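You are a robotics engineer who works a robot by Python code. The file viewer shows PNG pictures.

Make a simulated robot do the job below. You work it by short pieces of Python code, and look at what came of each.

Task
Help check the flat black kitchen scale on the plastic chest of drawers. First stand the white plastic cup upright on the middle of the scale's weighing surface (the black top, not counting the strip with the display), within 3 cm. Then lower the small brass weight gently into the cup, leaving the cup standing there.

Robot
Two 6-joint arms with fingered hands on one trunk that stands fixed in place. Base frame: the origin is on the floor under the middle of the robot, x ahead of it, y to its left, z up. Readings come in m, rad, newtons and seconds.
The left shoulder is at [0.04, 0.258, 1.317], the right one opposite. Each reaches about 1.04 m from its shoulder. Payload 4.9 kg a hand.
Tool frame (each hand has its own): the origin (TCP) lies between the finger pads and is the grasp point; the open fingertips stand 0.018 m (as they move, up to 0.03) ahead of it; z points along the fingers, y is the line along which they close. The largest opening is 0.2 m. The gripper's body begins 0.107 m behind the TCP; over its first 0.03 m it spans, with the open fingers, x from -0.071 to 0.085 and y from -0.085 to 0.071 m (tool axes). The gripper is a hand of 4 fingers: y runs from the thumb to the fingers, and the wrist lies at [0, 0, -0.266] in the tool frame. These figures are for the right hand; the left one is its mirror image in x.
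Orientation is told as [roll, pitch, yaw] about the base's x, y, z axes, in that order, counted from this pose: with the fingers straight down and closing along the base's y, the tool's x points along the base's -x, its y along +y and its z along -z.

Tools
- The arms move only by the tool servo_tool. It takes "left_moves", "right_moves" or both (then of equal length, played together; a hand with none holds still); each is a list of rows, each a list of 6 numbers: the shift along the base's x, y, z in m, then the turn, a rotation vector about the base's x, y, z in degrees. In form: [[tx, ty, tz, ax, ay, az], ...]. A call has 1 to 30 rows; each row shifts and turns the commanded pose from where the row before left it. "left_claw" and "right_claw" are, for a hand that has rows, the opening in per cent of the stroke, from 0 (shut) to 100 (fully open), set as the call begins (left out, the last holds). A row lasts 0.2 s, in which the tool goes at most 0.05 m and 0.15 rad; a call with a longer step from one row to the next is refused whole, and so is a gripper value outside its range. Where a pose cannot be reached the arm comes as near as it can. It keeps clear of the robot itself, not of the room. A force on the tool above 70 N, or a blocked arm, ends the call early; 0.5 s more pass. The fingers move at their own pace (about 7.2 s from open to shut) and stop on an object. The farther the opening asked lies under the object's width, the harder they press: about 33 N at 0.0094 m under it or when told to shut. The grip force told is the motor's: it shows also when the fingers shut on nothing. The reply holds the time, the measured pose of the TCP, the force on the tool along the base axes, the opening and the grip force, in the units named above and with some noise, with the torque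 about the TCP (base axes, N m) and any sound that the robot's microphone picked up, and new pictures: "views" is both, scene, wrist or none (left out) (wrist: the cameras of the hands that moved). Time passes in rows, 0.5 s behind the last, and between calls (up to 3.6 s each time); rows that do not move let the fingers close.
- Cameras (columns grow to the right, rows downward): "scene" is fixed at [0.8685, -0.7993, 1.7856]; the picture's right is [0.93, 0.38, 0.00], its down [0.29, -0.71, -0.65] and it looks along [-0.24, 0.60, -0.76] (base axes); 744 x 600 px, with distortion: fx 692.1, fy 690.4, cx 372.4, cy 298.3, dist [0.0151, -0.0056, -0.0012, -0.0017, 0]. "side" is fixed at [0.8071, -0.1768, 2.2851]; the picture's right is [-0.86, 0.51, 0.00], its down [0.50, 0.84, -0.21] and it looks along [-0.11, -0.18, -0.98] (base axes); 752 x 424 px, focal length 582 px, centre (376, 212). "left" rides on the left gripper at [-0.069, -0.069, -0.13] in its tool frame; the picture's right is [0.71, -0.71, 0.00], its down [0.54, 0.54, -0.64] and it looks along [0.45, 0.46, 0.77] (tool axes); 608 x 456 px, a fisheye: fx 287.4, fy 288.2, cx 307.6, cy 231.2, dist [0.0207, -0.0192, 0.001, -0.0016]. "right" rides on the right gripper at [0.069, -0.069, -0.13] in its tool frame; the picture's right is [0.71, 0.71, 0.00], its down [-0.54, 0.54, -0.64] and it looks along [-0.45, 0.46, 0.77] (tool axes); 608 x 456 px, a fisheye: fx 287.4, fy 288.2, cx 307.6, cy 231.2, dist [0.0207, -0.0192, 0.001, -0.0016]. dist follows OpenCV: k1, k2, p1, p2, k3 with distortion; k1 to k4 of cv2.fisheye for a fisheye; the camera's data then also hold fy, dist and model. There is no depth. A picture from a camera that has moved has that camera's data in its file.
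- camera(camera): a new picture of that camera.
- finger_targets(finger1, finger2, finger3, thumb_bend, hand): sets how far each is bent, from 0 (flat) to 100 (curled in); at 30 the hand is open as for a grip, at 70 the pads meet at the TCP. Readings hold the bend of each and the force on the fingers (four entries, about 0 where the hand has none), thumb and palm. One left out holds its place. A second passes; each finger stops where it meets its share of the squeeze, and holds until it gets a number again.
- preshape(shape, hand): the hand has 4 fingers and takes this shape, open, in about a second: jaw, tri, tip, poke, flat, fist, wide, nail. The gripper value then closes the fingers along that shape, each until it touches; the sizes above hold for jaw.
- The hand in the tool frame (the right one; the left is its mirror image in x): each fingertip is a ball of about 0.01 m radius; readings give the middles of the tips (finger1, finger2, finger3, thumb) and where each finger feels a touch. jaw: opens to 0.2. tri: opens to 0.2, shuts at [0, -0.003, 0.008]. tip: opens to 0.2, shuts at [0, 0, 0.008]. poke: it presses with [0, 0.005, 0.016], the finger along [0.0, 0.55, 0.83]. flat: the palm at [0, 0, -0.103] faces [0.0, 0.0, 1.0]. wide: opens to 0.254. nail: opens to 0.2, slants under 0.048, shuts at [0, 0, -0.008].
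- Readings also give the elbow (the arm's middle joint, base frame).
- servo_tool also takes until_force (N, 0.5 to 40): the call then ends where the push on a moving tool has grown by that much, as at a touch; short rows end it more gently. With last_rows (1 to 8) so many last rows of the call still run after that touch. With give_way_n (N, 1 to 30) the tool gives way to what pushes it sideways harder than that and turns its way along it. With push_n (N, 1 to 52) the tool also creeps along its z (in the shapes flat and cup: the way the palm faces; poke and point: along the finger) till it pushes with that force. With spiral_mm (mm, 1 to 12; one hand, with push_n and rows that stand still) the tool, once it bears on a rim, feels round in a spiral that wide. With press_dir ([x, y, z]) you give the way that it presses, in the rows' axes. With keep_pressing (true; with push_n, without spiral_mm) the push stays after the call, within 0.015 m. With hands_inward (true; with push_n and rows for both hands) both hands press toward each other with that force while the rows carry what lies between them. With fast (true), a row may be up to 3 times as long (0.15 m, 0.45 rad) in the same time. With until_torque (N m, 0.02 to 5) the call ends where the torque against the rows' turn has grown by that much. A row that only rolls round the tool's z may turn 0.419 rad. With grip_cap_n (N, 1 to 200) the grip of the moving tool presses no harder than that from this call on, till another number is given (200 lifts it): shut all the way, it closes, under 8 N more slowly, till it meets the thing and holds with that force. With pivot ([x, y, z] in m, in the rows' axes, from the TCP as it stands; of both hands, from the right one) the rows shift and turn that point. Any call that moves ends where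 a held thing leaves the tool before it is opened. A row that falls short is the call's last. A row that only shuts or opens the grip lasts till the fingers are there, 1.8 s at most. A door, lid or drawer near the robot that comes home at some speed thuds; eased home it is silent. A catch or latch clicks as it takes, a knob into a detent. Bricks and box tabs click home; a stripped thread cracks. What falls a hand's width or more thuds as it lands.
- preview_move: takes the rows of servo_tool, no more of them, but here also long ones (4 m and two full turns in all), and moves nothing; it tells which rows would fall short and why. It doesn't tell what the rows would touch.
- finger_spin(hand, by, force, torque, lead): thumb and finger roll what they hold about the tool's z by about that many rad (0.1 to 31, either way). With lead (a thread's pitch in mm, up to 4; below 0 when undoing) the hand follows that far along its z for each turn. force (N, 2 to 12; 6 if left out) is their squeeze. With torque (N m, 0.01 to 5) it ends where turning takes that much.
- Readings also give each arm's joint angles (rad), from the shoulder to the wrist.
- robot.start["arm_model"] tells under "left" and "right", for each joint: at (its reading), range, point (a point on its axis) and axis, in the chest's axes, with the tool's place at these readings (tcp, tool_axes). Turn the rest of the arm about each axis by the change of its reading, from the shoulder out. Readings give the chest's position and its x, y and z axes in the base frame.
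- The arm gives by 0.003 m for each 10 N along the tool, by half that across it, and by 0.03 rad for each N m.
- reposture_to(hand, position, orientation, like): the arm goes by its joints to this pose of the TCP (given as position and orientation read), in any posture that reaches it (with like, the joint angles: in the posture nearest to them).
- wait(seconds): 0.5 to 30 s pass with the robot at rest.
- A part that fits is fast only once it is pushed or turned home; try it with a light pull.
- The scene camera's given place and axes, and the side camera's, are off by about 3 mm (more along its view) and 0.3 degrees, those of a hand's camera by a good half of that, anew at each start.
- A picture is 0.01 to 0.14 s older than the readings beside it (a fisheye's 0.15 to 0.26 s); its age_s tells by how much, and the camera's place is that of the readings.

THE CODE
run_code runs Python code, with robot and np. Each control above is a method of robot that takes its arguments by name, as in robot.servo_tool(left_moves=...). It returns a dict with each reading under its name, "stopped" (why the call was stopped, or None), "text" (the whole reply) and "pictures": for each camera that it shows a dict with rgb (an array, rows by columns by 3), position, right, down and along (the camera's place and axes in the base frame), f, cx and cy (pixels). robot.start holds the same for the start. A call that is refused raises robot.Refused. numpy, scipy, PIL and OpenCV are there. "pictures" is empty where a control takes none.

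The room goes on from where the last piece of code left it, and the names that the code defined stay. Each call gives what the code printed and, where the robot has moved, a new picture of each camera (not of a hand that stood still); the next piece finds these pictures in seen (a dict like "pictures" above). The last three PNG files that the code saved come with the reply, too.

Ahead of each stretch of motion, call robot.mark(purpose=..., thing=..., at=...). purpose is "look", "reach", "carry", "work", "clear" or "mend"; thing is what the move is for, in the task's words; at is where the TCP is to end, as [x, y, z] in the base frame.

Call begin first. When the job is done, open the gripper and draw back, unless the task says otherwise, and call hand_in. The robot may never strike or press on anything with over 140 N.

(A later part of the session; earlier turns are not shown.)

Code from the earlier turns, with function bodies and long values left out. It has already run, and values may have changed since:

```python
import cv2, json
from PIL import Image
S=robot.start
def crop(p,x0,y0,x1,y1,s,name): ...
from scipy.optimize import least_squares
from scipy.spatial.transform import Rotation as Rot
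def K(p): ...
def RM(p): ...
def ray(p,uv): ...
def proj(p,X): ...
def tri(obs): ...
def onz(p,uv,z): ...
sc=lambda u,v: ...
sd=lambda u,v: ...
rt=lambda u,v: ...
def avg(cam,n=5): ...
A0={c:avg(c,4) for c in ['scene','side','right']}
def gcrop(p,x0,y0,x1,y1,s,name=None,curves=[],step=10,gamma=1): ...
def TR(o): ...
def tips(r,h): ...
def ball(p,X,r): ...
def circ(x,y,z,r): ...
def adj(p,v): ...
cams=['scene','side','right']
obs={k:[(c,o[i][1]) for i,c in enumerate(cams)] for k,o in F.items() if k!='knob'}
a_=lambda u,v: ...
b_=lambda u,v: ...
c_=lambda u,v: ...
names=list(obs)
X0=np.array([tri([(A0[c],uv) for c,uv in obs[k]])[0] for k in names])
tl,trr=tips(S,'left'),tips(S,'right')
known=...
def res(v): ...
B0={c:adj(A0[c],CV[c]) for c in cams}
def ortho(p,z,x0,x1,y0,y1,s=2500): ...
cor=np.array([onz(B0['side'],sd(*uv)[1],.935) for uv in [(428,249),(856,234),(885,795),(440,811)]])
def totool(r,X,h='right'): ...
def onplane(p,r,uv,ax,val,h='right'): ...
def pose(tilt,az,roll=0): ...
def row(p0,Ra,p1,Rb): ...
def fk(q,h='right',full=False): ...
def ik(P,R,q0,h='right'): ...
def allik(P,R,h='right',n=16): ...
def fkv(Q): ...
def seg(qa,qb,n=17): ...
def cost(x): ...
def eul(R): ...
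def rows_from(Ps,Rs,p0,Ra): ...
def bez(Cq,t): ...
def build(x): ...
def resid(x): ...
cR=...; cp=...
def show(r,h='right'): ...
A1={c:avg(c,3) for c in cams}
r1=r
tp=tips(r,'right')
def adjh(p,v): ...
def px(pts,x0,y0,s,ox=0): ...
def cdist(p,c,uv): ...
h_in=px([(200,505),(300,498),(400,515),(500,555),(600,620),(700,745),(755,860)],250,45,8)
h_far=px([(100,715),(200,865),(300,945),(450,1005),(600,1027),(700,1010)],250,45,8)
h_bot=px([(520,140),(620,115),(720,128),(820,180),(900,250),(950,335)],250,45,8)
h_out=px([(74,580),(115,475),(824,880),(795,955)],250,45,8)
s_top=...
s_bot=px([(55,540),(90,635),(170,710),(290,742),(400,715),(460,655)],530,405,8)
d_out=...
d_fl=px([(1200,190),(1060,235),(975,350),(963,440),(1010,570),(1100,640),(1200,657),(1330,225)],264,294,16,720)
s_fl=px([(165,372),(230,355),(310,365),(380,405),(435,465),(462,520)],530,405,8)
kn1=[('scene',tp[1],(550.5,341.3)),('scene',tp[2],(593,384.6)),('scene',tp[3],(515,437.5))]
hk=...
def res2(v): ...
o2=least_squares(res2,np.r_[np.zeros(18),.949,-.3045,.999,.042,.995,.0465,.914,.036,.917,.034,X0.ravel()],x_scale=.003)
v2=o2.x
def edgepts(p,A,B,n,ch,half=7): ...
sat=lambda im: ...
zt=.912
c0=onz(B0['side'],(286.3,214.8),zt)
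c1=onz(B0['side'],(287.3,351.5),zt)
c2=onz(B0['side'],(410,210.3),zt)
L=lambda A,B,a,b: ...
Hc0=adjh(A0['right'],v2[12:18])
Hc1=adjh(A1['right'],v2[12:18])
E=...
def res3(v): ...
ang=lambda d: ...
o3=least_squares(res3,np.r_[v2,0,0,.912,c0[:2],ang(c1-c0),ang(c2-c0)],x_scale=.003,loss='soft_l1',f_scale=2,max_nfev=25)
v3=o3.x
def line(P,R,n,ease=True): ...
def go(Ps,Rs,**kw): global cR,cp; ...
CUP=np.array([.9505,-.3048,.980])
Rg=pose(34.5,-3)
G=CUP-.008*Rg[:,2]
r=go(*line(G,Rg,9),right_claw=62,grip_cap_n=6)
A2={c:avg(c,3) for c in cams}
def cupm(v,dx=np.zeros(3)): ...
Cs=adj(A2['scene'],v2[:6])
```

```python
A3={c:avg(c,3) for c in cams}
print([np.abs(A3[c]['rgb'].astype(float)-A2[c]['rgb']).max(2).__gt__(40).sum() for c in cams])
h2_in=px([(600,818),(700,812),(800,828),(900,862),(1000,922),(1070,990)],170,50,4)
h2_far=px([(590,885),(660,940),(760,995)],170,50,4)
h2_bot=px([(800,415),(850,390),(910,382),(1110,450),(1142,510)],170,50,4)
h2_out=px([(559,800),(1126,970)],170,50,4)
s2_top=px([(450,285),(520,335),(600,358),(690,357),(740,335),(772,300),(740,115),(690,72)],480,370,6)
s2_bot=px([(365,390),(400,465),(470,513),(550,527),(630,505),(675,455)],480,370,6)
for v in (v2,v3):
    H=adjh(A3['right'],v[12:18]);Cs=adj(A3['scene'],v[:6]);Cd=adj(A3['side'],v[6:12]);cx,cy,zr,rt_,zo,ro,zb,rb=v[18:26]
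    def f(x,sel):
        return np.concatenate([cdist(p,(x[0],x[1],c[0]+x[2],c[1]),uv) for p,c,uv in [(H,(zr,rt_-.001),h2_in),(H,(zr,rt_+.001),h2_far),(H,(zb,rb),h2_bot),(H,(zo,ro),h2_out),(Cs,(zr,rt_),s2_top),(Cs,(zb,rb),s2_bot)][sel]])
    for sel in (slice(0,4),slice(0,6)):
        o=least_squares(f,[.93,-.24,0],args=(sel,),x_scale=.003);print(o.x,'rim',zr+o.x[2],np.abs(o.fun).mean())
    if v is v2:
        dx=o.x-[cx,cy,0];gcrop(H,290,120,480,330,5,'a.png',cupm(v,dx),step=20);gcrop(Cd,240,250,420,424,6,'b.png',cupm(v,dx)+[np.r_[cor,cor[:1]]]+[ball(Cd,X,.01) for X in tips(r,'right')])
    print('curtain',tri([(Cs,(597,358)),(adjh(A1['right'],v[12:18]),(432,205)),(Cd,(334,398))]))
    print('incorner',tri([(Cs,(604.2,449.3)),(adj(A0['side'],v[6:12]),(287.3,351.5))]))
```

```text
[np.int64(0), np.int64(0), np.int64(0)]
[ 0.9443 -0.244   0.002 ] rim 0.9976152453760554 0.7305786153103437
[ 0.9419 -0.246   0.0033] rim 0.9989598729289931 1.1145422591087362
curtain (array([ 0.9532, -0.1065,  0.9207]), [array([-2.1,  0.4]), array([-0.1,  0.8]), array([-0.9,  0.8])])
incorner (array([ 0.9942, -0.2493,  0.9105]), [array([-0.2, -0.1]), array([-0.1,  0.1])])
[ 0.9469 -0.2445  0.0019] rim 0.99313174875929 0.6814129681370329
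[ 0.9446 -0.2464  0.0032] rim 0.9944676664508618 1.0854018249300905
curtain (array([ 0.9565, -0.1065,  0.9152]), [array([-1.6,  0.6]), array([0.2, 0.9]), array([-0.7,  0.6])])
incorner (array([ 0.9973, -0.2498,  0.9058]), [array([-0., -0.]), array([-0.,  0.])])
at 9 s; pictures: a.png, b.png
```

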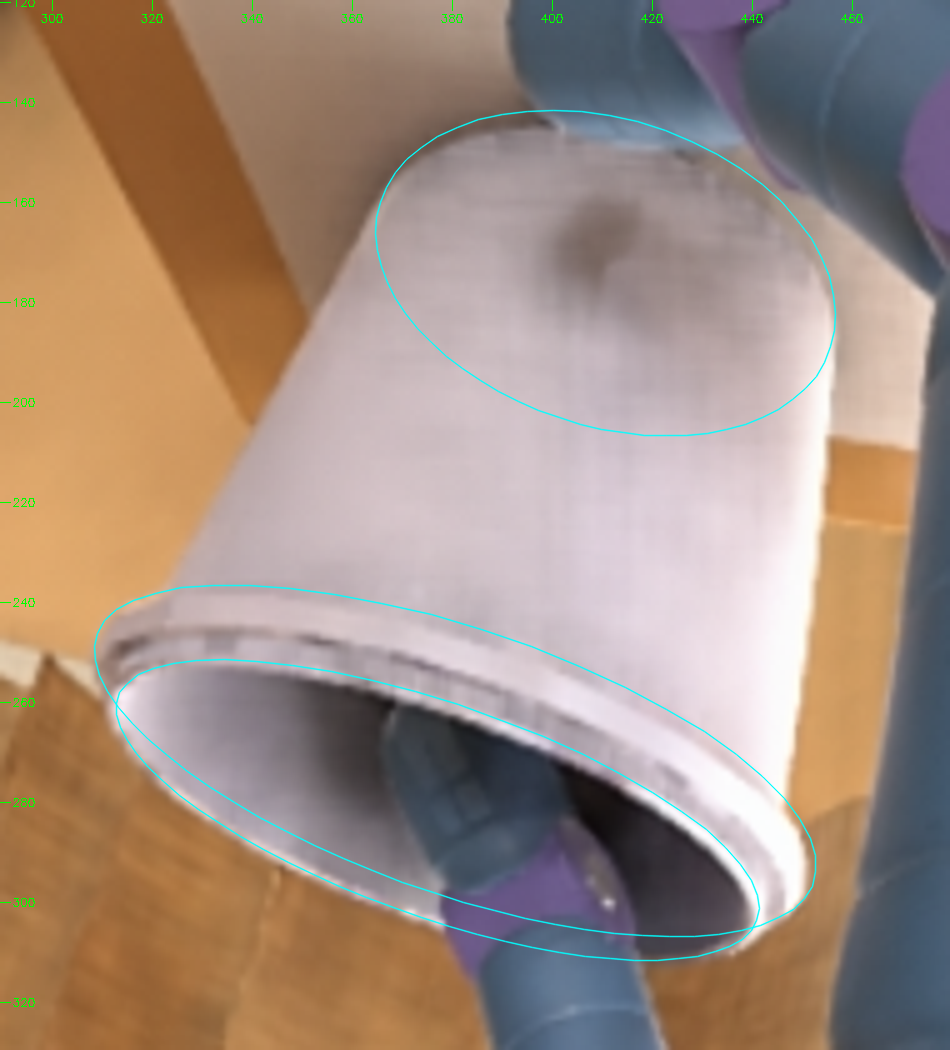

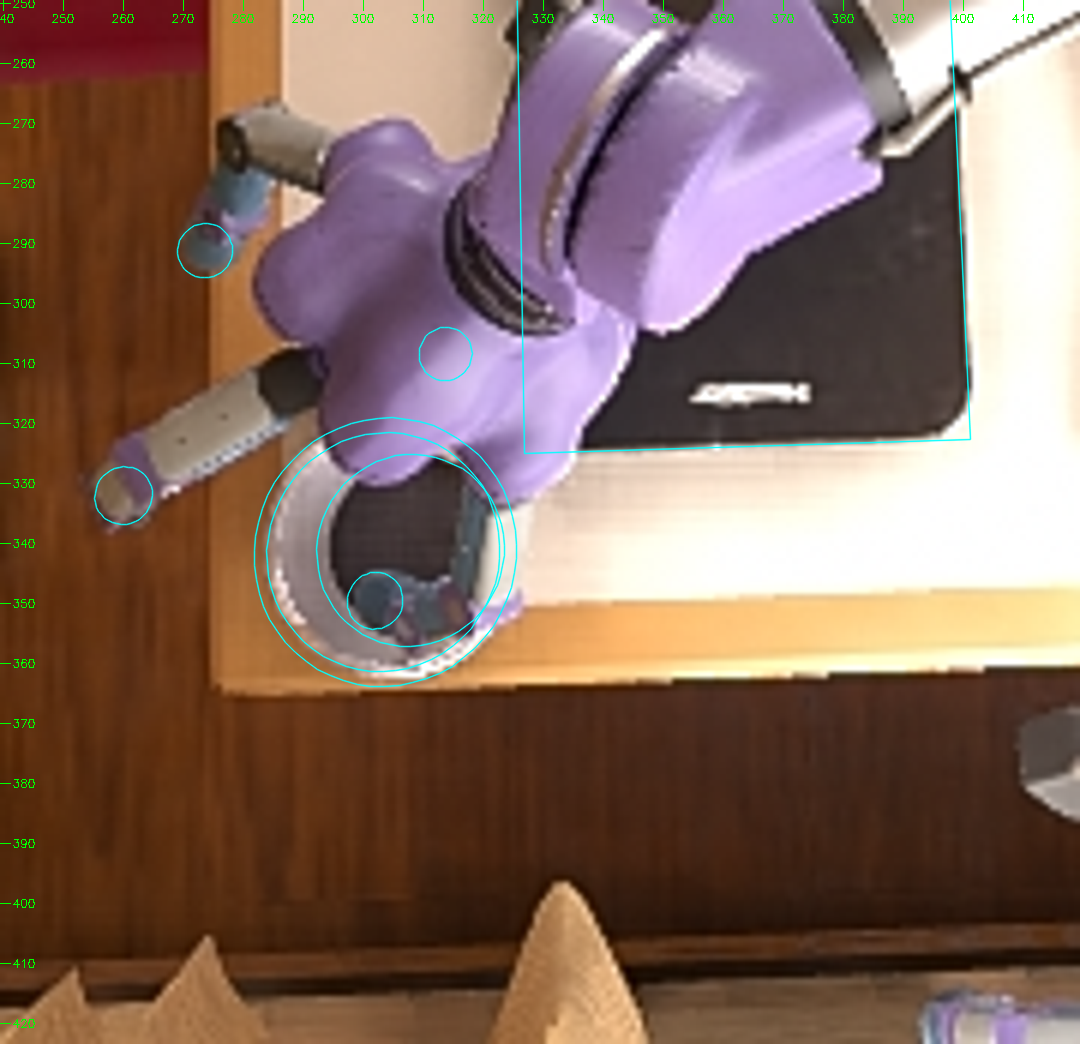

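```python
CC=np.array([.9435,-.2448]);ZT=.910
def chain(prof,ang):
    prof=np.array(prof);pts=np.concatenate([np.linspace(prof[i],prof[i+1],10) for i in range(len(prof)-1)])
    return np.c_[pts[:,0]*np.cos(ang),pts[:,0]*np.sin(ang),pts[:,1]]
fp=[(.071,.008),(.087,-.024),(.091,-.062)];thp=[(.071,.008),(.077,-.023),(.092,-.059)]
HAND=[chain(fp,0),chain(fp,np.pi/2),chain(fp,np.pi),chain(thp,-np.pi/2)]
cupprof=np.concatenate([np.linspace(a,b,n) for a,b,n in [((.036,0),(.043,.079),40),((.043,.079),(.047,.081),4),((.047,.081),(.043,.087),5),((.043,.087),(.0408,.087),3),((.0408,.087),(.0335,.004),40)]])
def cupclear(P,R,c,z0,hand):
    out=[]
    for f in hand:
        X=P+f@R.T;rz=np.c_[np.linalg.norm(X[:,:2]-c,axis=1),X[:,2]-z0]
        out.append(np.linalg.norm(rz[:,None]-cupprof[None],axis=2).min()-.01)
    return np.array(out)
Rg=pose(34.5,-15);fw=np.array([np.cos(np.radians(-15)),np.sin(np.radians(-15)),0])
G=np.r_[CC,.976]+.002*fw-.008*Rg[:,2]
from scipy.interpolate import PchipInterpolator
def spline(keys,ts,R1,fr,n):
    t=np.linspace(0,1,n+1)[1:];Ps=PchipInterpolator(ts,np.array(keys))(t);s=PchipInterpolator(ts,fr)(t);rv=Rot.from_matrix(R1@cR.T).as_rotvec()
    return list(Ps),[Rot.from_rotvec(rv*k).as_matrix()@cR for k in s]
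Ps,Rs=spline([cp,cp+[-.012,.003,.038],(cp+G)/2+[-.024,0,.052],G-.021*fw+[0,-.002,.042],G],[0,.25,.46,.66,1],Rg,[0,.05,.55,1,1],15)
cl=np.array([cupclear(P,R,CC,ZT,HAND) for P,R in zip([cp]+Ps,[cR]+Rs)]);print(cl.round(3))
if cl.min()>.003:
    robot.mark(purpose='mend',thing='white plastic cup',at=G.tolist())
    r=go(Ps,Rs);A4={c:avg(c,2) for c in cams};r4=r
    H=adjh(A4['right'],v2[12:18]);gcrop(H,170,50,470,310,4,'a.png',cupm(v2,np.r_[CC-v2[18:20],.002])+[ball(H,X,.01) for X in tips(r,'right')],step=20)
```

```text
[[0.028 0.005 0.043 0.075]
 [0.028 0.013 0.048 0.074]
 [0.029 0.018 0.054 0.074]
 [0.029 0.022 0.059 0.075]
 [0.028 0.025 0.063 0.076]
 [0.027 0.024 0.064 0.072]
 [0.025 0.023 0.064 0.066]
 [0.023 0.023 0.064 0.059]
 [0.02  0.022 0.061 0.048]
 [0.021 0.025 0.056 0.035]
 [0.023 0.025 0.051 0.028]
 [0.024 0.022 0.045 0.024]
 [0.021 0.018 0.037 0.019]
 [0.018 0.015 0.03  0.015]
 [0.013 0.015 0.022 0.014]
 [0.008 0.018 0.016 0.017]]
stopped None clock 12.2
right_position: [0.9403, -0.2432, 0.9824]
right_orientation: [0.001, -0.603, -0.26]
right_ft_force: [-0.5, -0.7, 0.0]
right_torque: [-0.03, 0.03, -0.02]
right_gripper_width: 0.123
right_gripper_force: 0.0
right_shape: jaw
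right_bend: [45.0, 45.0, 45.0, 45.0]
right_finger forces: [0.0, 0.0, 0.0, 0.1, 0.0, 0.0]
right_fingertips: [[0.0716, 0.0001, 0.008], [0.0, 0.0714, 0.0079], [-0.0707, -0.0006, 0.0085], [-0.0005, -0.0712, 0.0086]]
right_joint angles: [1.182, -0.072, 0.0, 0.461, 0.117, -1.262, -0.85]
right_elbow: [0.3967, -0.2333, 1.2082]
right joints allow a turn about the tool's z of: [3.84, -2.094]
aim [ 0.9411 -0.2441  0.9826] [ 0.     -0.6021 -0.2618]
at 12 s; pictures: scene, right, side, a.png
```

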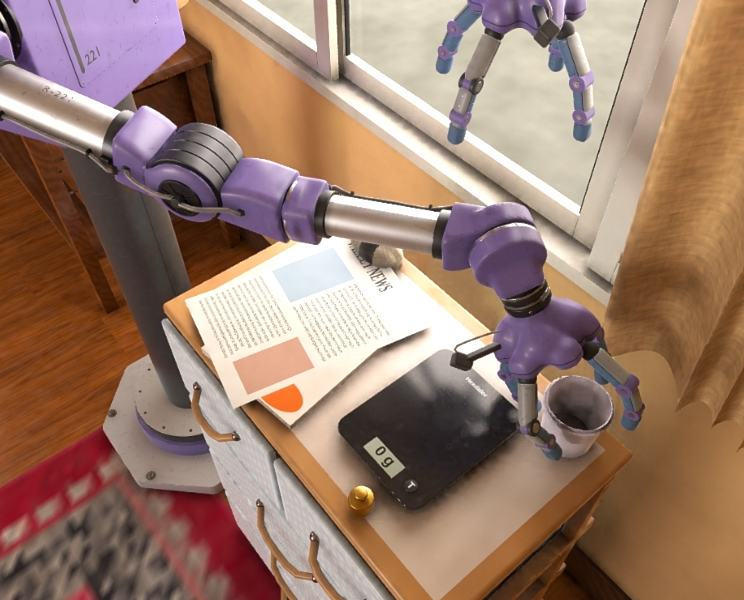

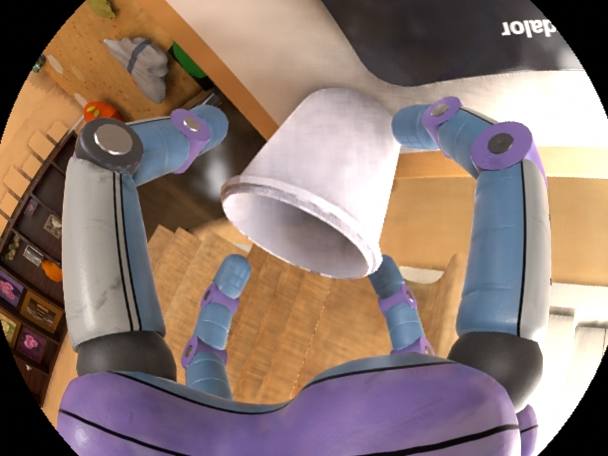

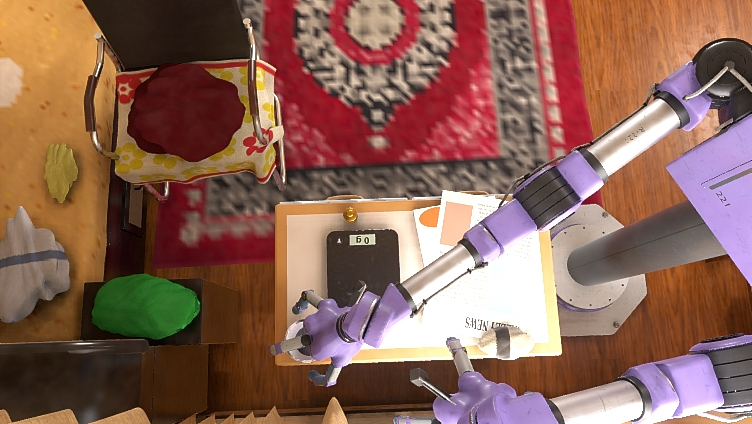

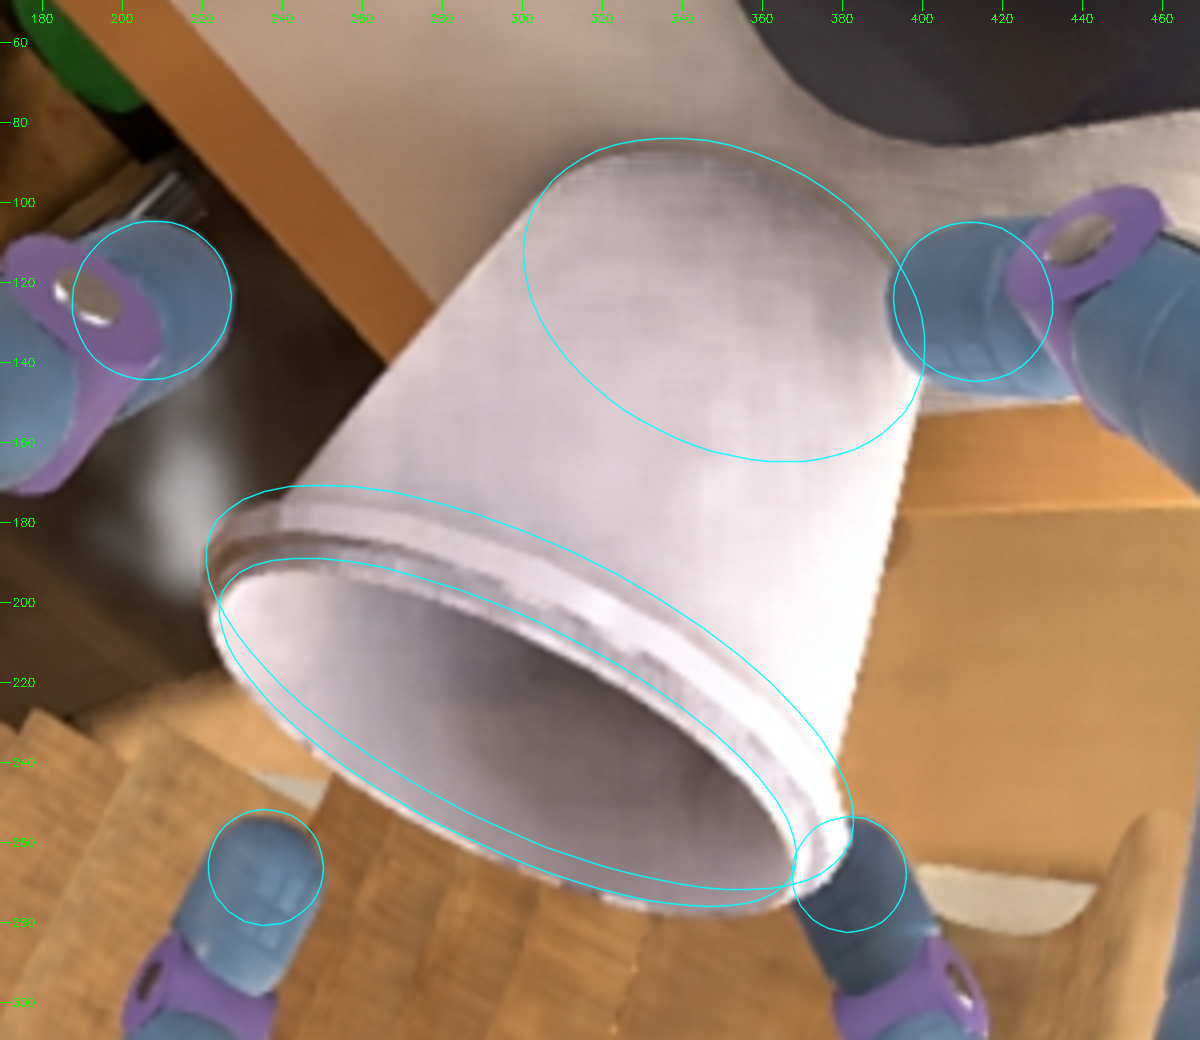

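```python
robot.mark(purpose='reach',thing='white plastic cup',at=G.tolist())
r=robot.finger_targets(finger2=56,thumb_bend=56,hand='right');show(r)
A5=avg('right',2);H=adjh(A5,v2[12:18]);gcrop(H,170,50,470,310,4,'a.png',cupm(v2,np.r_[CC-v2[18:20],.002])+[ball(H,X,.01) for X in tips(r,'right')],step=20);r5=r
```

```text
stopped None clock 13.5
right_position: [0.9403, -0.2434, 0.982]
right_orientation: [0.001, -0.603, -0.26]
right_ft_force: [0.2, -0.3, 0.4]
right_mean force: [0.05, 0.01, -0.15]
right_torque: [-0.01, -0.02, 0.0]
right_gripper_width: 0.0744
right_gripper_force: 0.0
right_shape: fingers
right_bend: [45.0, 50.0, 45.0, 53.0]
right_finger forces: [0.0, 0.0, 0.1, 0.0, 0.0, 0.0]
right_fingertips: [[0.0716, 0.0001, 0.008], [0.0, 0.0601, 0.0092], [-0.0707, -0.0006, 0.0085], [-0.0002, -0.0541, 0.0087]]
right_joint angles: [1.18, -0.07, 0.0, 0.463, 0.119, -1.262, -0.85]
right_elbow: [0.3981, -0.2341, 1.2061]
at 13 s; pictures: scene, right, side, a.png
```

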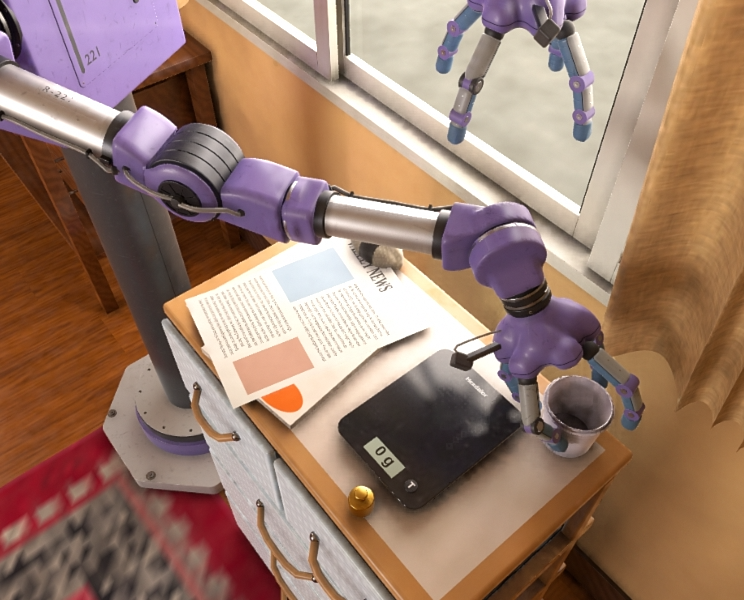

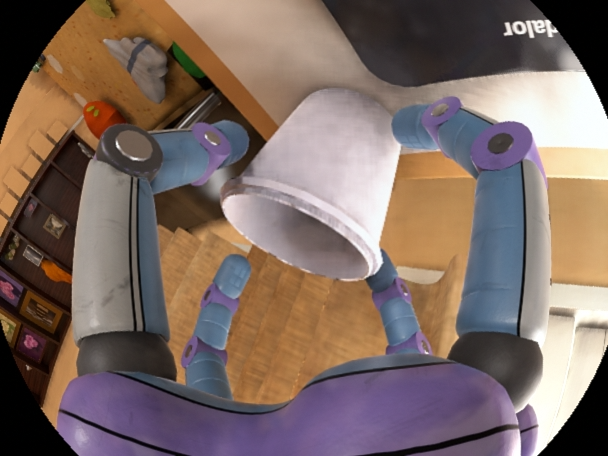

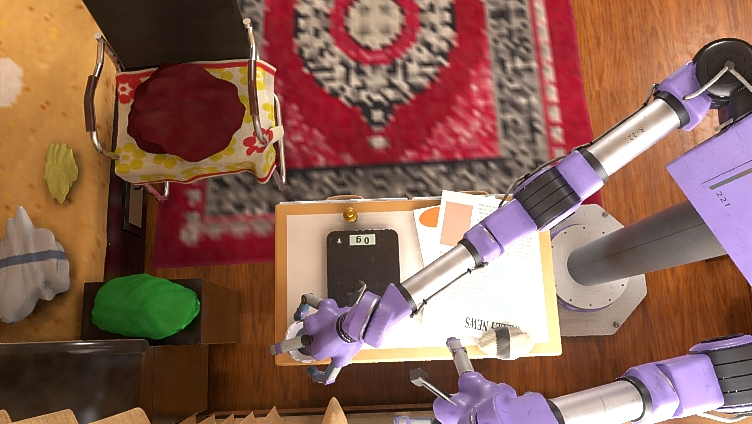

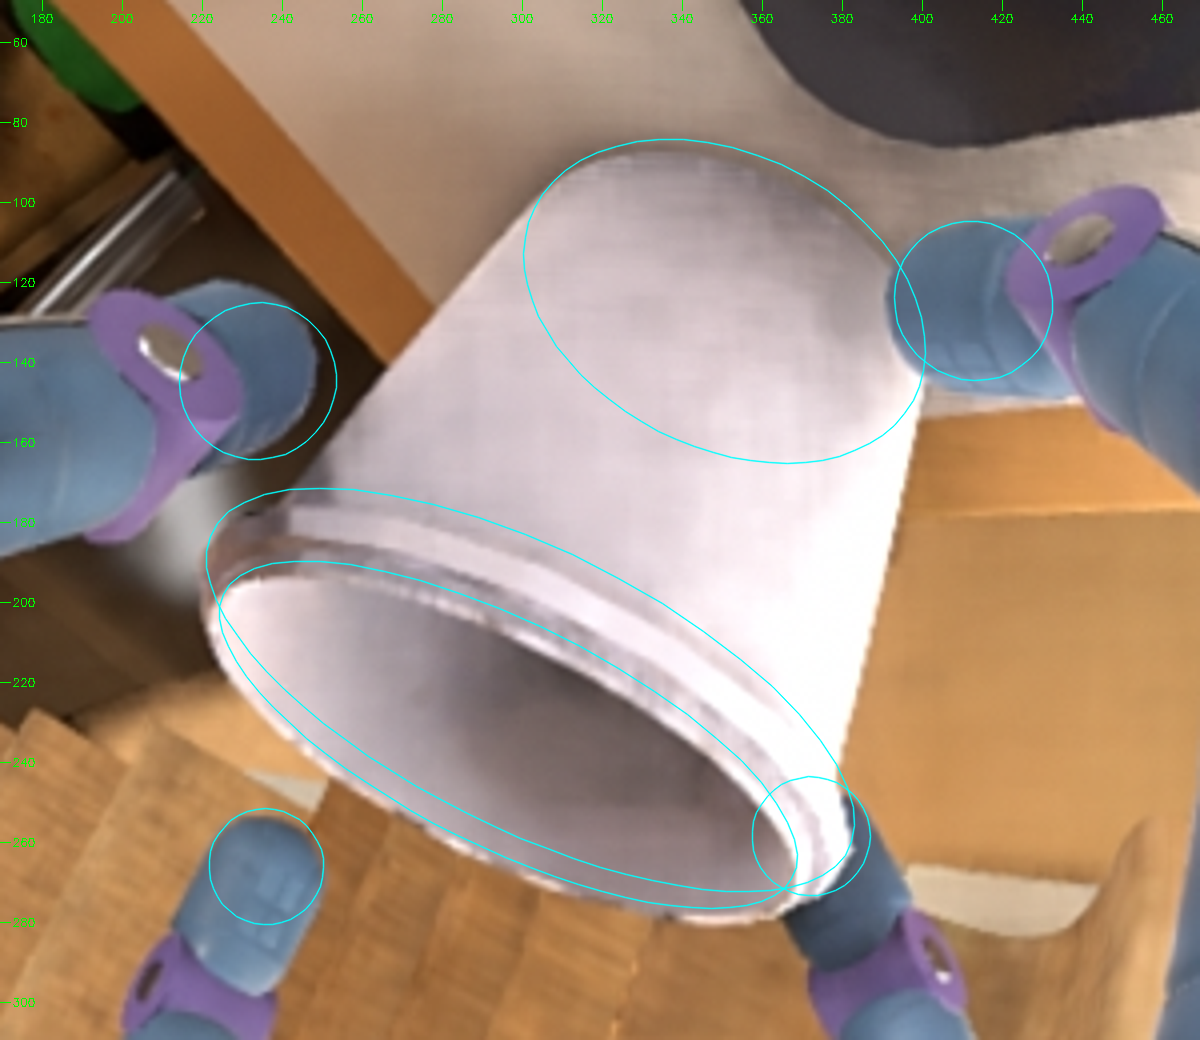

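```python
r=robot.wait(seconds=.8);show(r)
A5=avg('right',2);H=adjh(A5,v2[12:18]);gcrop(H,170,50,470,310,4,'a.png',cupm(v2,np.r_[CC-v2[18:20],.002])+[ball(H,X,.01) for X in tips(r,'right')],step=20);r5=r
```

```text
stopped None clock 14.3
right_position: [0.9404, -0.2434, 0.982]
right_orientation: [0.001, -0.603, -0.26]
right_ft_force: [1.1, -0.1, 0.4]
right_mean force: [0.16, -0.44, 0.16]
right_torque: [0.01, 0.0, -0.02]
right_gripper_width: 0.0693
right_gripper_force: 1.0
right_shape: fingers
right_bend: [45.0, 53.0, 45.0, 56.0]
right_finger forces: [0.0, 0.7, 0.0, 0.0, 0.7, 0.0]
right_fingertips: [[0.0716, 0.0001, 0.008], [-0.0001, 0.053, 0.0092], [-0.0707, -0.0006, 0.0085], [0.0003, -0.0448, 0.008]]
right_touch: [-, [-0.0009, 0.0438, 0.0093], -, [-0.0002, -0.0358, 0.0074]]
right_joint angles: [1.18, -0.07, 0.0, 0.463, 0.119, -1.262, -0.85]
right_elbow: [0.3981, -0.2341, 1.2061]
at 14 s; pictures: scene, right, side, a.png
```

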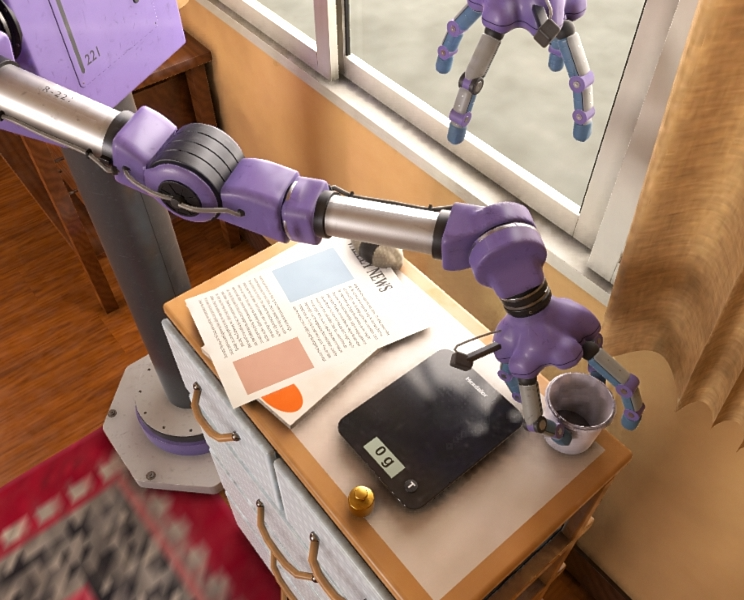

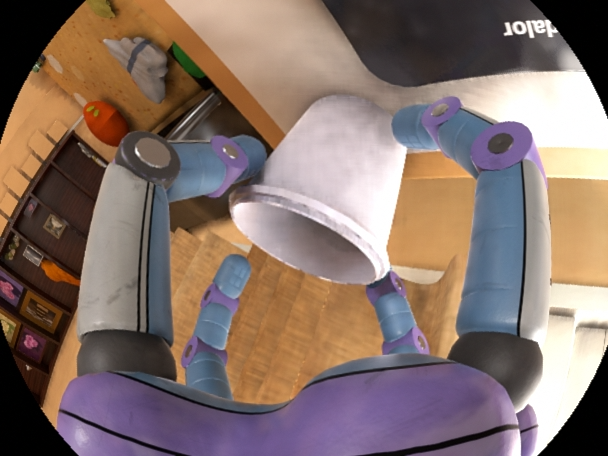

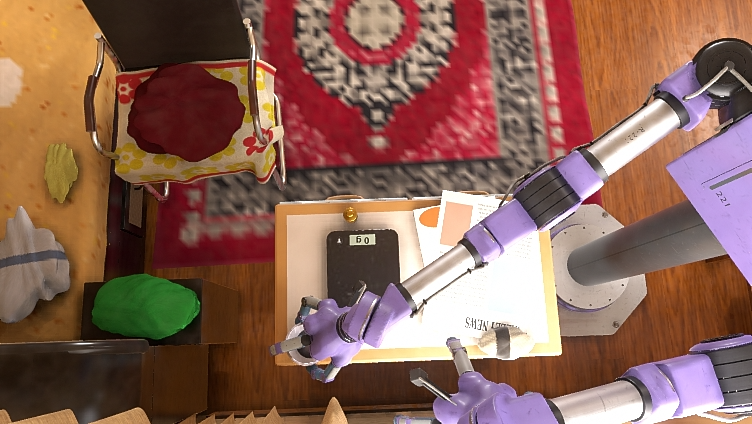

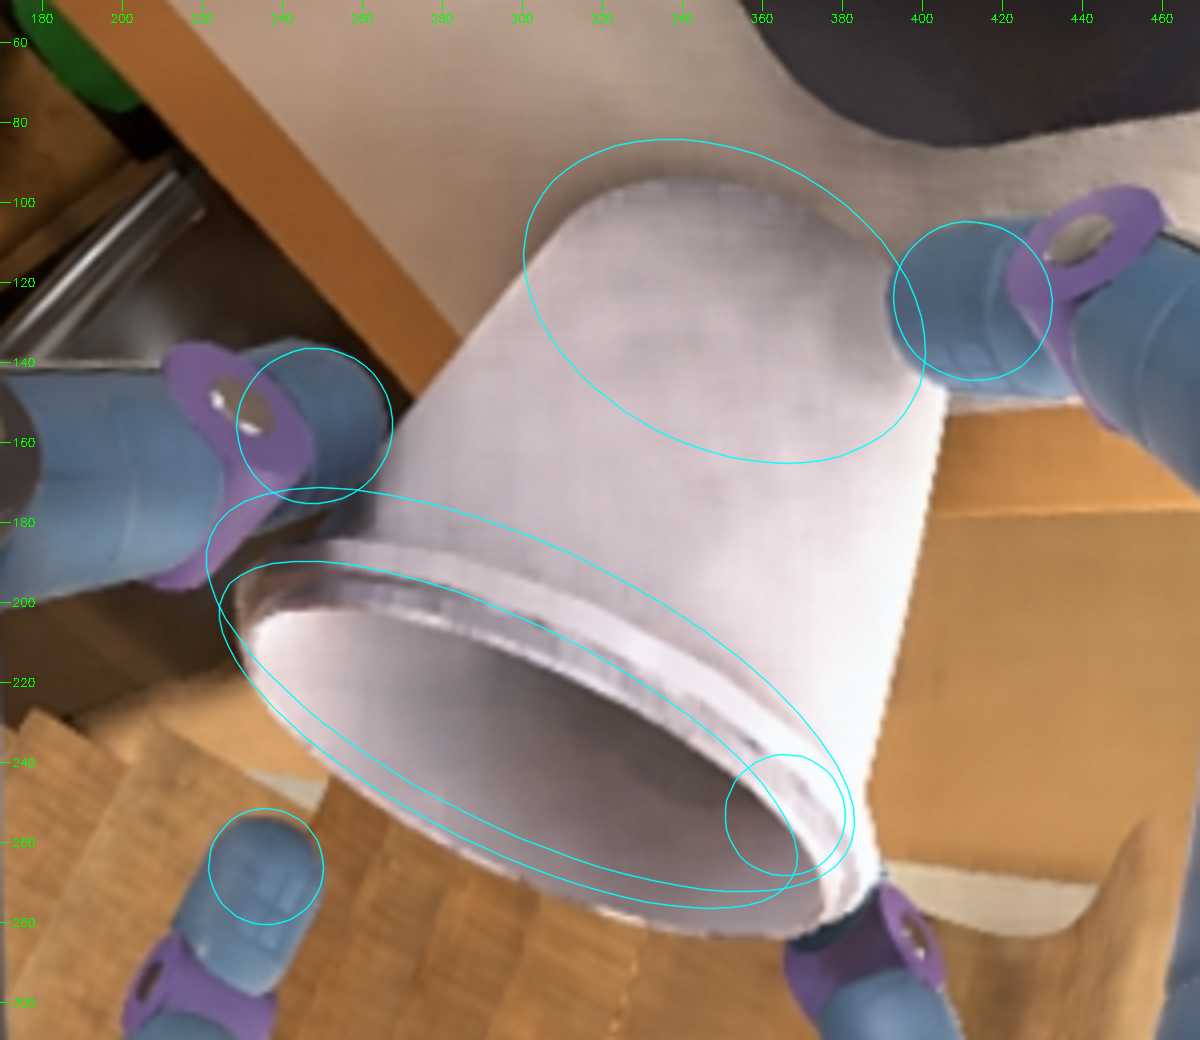

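```python
r=robot.wait(seconds=.6);show(r);r5=r;A5=avg('right',2)
ff=r['right_finger forces']
if min(ff[1],ff[4])>2:
    ft=np.array(r['right_fingertips']);ct=(ft[1]+ft[3])/2
    MID=np.array([.769,-.291,.932])
    PL=np.r_[MID[:2]-(cR@ct)[:2],cp[2]+.022]
    robot.mark(purpose='carry',thing='white plastic cup',at=PL.tolist())
    d=PL-cp;d[2]=0
    Ps,Rs=spline([cp,cp+[0,0,.008],cp+.03*d+[0,0,.04],cp+.5*d+[0,0,.056],cp+.95*d+[0,0,.046],PL+[0,0,.011]],[0,.11,.3,.58,.84,1],cR,[0,0,0,0,0,1],18)
    r=go(Ps,Rs);r6=r;A6={c:avg(c,2) for c in cams}
    Image.fromarray(np.hstack([gcrop(A5,200,70,440,300,3),gcrop(A6['right'],200,70,440,300,3)])).save('a.png')
```

```text
stopped None clock 14.9
right_position: [0.9403, -0.2435, 0.9824]
right_orientation: [0.001, -0.603, -0.26]
right_ft_force: [-1.2, -0.3, -0.3]
right_mean force: [-0.17, -0.1, 0.36]
right_torque: [-0.06, 0.0, 0.0]
right_gripper_width: 0.0693
right_gripper_force: 2.7
right_shape: fingers
right_bend: [45.0, 53.0, 45.0, 57.0]
right_finger forces: [0.0, 2.5, 0.1, 0.1, 2.6, 0.0]
right_fingertips: [[0.0716, 0.0001, 0.008], [0.0, 0.0517, 0.0084], [-0.0707, -0.0006, 0.0085], [-0.0009, -0.0449, 0.0092]]
right_touch: [-, [-0.0004, 0.0433, 0.0075], -, [0.0002, -0.0367, 0.0091]]
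right_joint angles: [1.18, -0.07, 0.0, 0.463, 0.117, -1.264, -0.85]
right_elbow: [0.3981, -0.2341, 1.2061]
stopped None clock 18.9
right_position: [0.764, -0.293, 1.016]
right_orientation: [0.003, -0.603, -0.26]
right_ft_force: [-0.1, 0.0, 0.0]
right_torque: [-0.02, 0.01, -0.01]
right_gripper_width: 0.0689
right_gripper_force: 2.3
right_shape: fingers
right_bend: [45.0, 53.0, 45.0, 56.0]
right_finger forces: [0.1, 2.6, 0.1, 0.1, 2.6, 0.1]
right_fingertips: [[0.0716, 0.0001, 0.008], [0.0, 0.0517, 0.0084], [-0.0707, -0.0006, 0.0085], [0.0006, -0.0446, 0.008]]
right_touch: [-, [-0.001, 0.0431, 0.0076], -, [-0.0004, -0.0366, 0.0073]]
right_joint angles: [0.599, -0.01, 0.0, 1.602, 0.49, -1.969, -0.714]
right_elbow: [0.2778, -0.2546, 1.0271]
right joints allow a turn about the tool's z of: [3.665, -2.269]
aim [ 0.7629 -0.2929  1.0156] [ 0.     -0.6021 -0.2618]
at 19 s; pictures: scene, right, side, a.png
```

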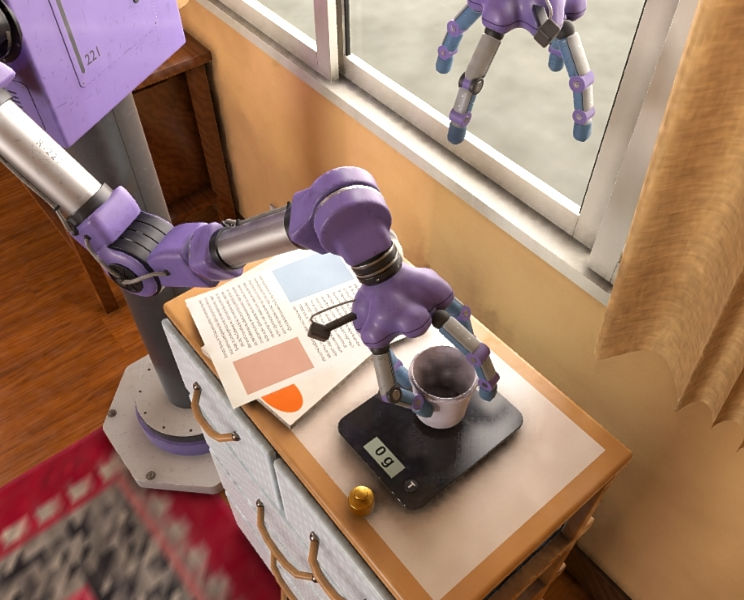

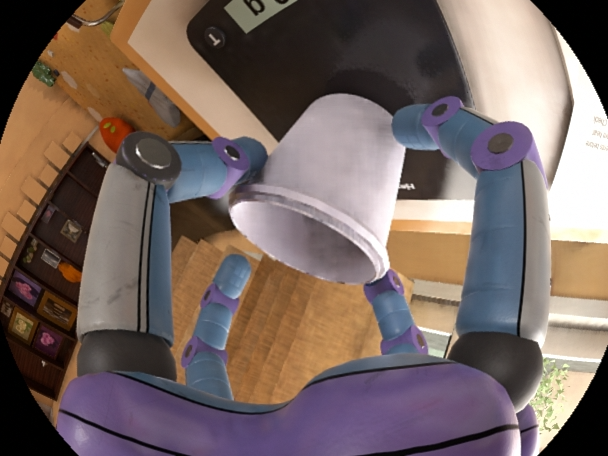

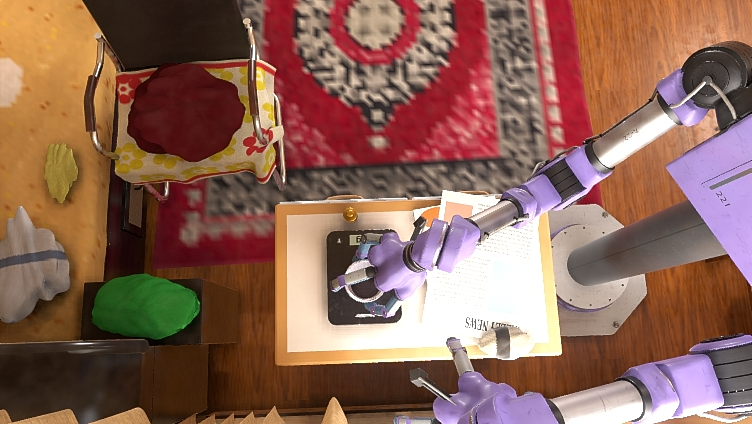

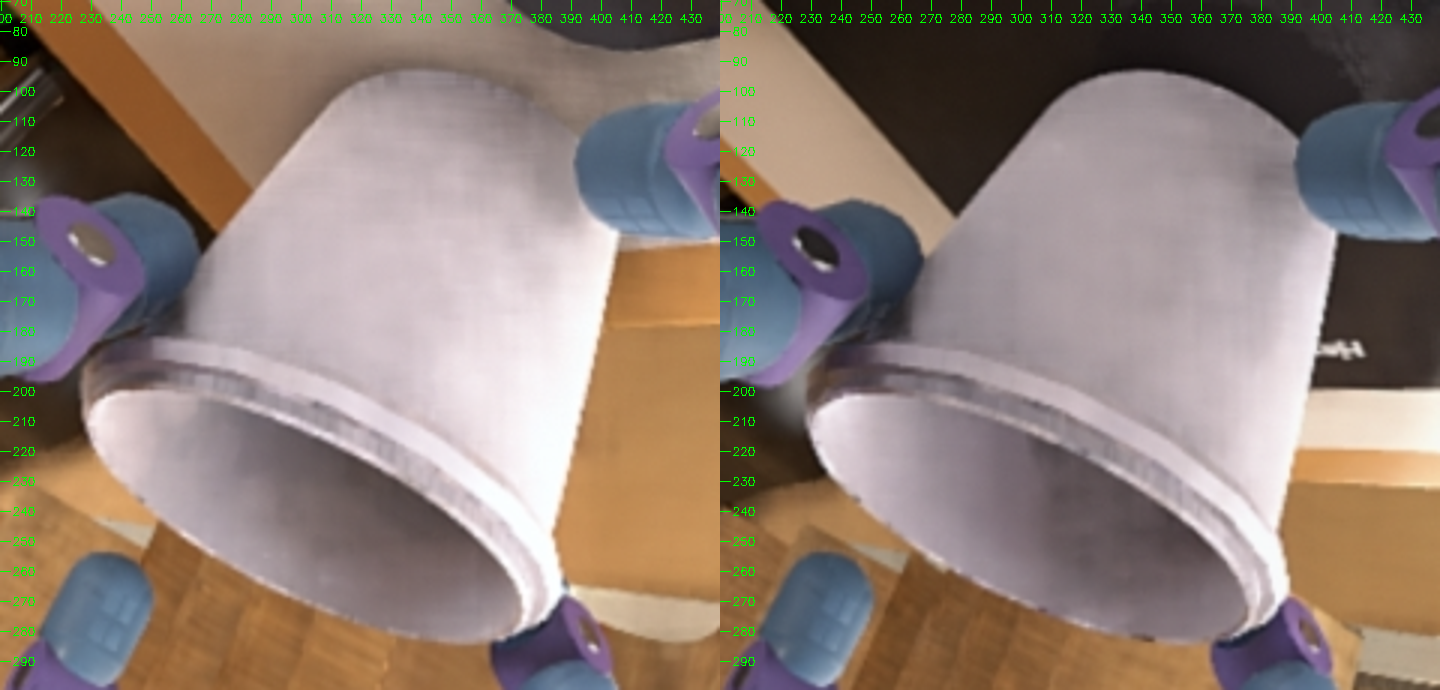

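```python
r=go(*line(cp+[0,0,-.017],cR,9,False),until_force=1.5);r7=r
A7={c:avg(c,2) for c in cams}
gcrop(A7['scene'],330,320,540,520,5,'a.png')
```

```text
stopped stopped in row 9 (right hand): the force on the tool changed by as much as was asked; the commanded pose now lies on the row's line, as far along as the tool got clock 21.5
right_position: [0.7627, -0.2925, 0.9995]
right_orientation: [0.001, -0.603, -0.26]
right_ft_force: [-0.5, 0.2, -0.1]
right_torque: [-0.03, 0.0, -0.04]
right_gripper_width: 0.0689
right_gripper_force: 2.7
right_shape: fingers
right_bend: [45.0, 53.0, 45.0, 56.0]
right_finger forces: [0.0, 2.7, 0.0, 0.1, 2.8, 0.1]
right_fingertips: [[0.0716, 0.0001, 0.008], [0.0, 0.0517, 0.0084], [-0.0707, -0.0006, 0.0085], [0.0006, -0.0446, 0.008]]
right_touch: [-, [-0.0008, 0.0428, 0.0085], -, [-0.0005, -0.0363, 0.0068]]
right_joint angles: [0.574, -0.01, 0.0, 1.597, 0.468, -1.927, -0.731]
right_elbow: [0.2709, -0.2536, 1.0209]
right joints allow a turn about the tool's z of: [3.665, -2.269]
stopped in row 9 (right hand): the force on the tool changed by as much as was asked; the commanded pose now lies on the row's line, as far along as the tool got
aim [ 0.7627 -0.2925  0.9995] [ 0.001 -0.603 -0.26 ]
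at 22 s; pictures: scene, right, side, a.png
```

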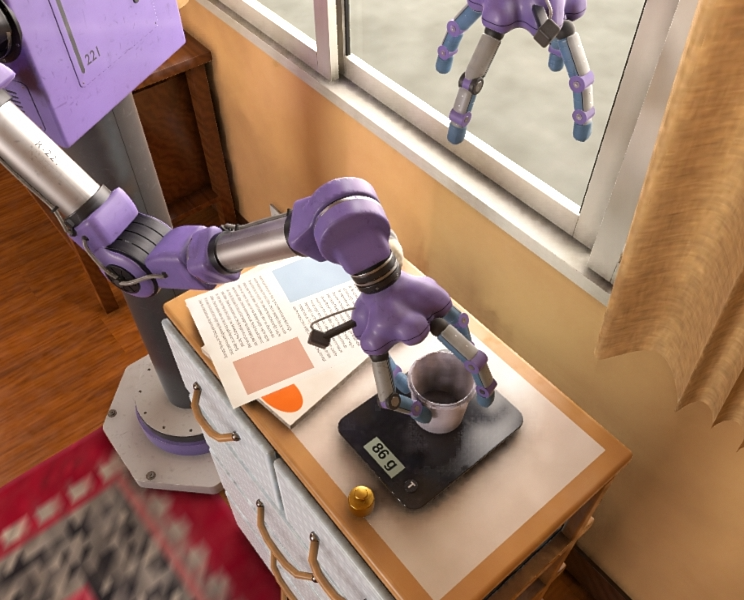

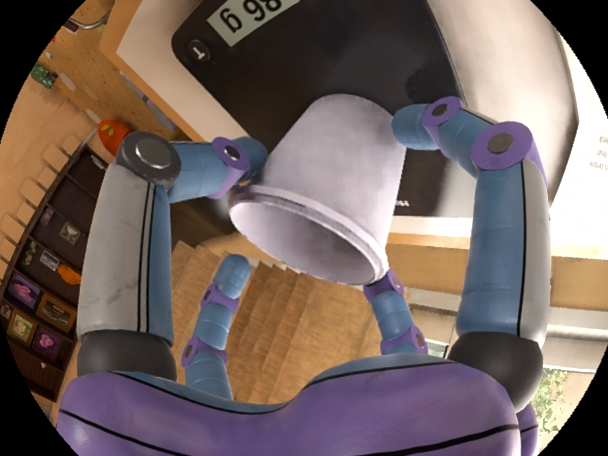

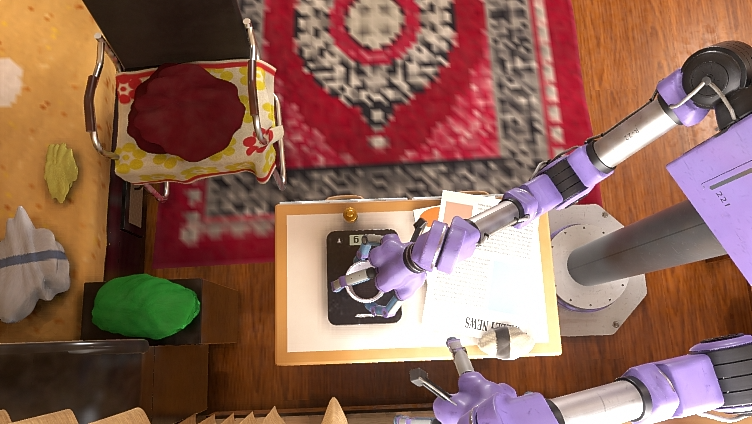

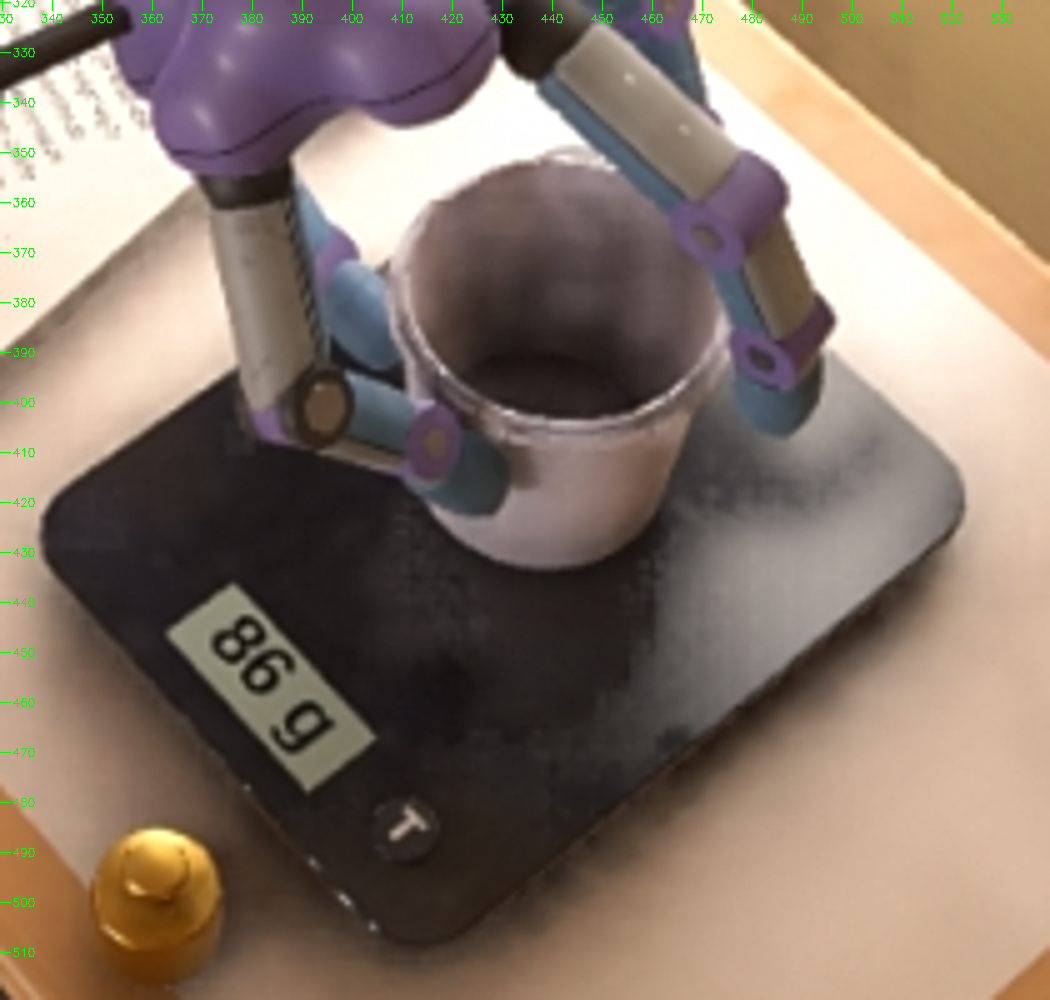

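```python
HV=v2[12:18]
for nm,p,rr,f1,th in [('open',A0['right'],S,[(512,141),(480,84.3)],[(110,136),(137,82)]),('74',A1['right'],r1,[(503.7,141.5),(444,106.5)],[(110,138),(186,120)]),('45',A7['right'],r7,[(501,143.5),(440,109.5)],[(152,154),(230.5,153)])]:
    H=adjh(p,HV)
    print(nm,'f1',[onplane(H,rr,uv,1,w)[[0,2]] for uv,w in zip(f1,(-.0125,-.0115))],'th',[onplane(H,rr,uv,0,w)[[1,2]] for uv,w in zip(th,(.0125,.0115))])
Cs=adj(A7['scene'],v2[:6])
print('scene th',[onplane(Cs,r7,uv,0,-.012)[[1,2]] for uv in px([(324,406),(434,443)],330,320,5)])
print('scene f3',[onplane(Cs,r7,uv,1,-.012)[[0,2]] for uv in px([(708,235),(761,358)],330,320,5)])
H=adjh(A7['right'],HV)
gcrop(H,90,100,290,260,7,'a.png',[ball(H,X,.009) for X in tips(r7,'right')])
gcrop(A6['right'],170,0,330,90,8,'b.png')
for v,X in ((v2,v2[28:].reshape(-1,3)),(v3,v3[28:-7].reshape(-1,3))): print(proj(adjh(A6['right'],v[12:18]),X[:6]).round(1).tolist())
```

```text
open f1 [array([ 0.0881, -0.0638]), array([ 0.1013, -0.0254])] th [array([-0.0894, -0.0638]), array([-0.1025, -0.0283])]
74 f1 [array([ 0.0876, -0.0605]), array([ 0.0852, -0.0209])] th [array([-0.0888, -0.0609]), array([-0.0771, -0.0239])]
45 f1 [array([ 0.0856, -0.0593]), array([ 0.082 , -0.0184])] th [array([-0.0781, -0.0579]), array([-0.0573, -0.0264])]
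scene th [array([-0.082 , -0.0531]), array([-0.0598, -0.0191])]
scene f3 [array([-0.0899, -0.0565]), array([-0.0857, -0.0155])]
[[288.0, -51.2], [314.6, -16.2], [244.2, 29.0], [221.3, 1.7], [214.1, 32.6], [393.6, 184.6]]
[[294.2, -52.0], [320.3, -17.3], [249.5, 27.1], [226.8, 0.0], [219.1, 30.7], [396.2, 183.0]]
at 22 s; pictures: a.png, b.png
```

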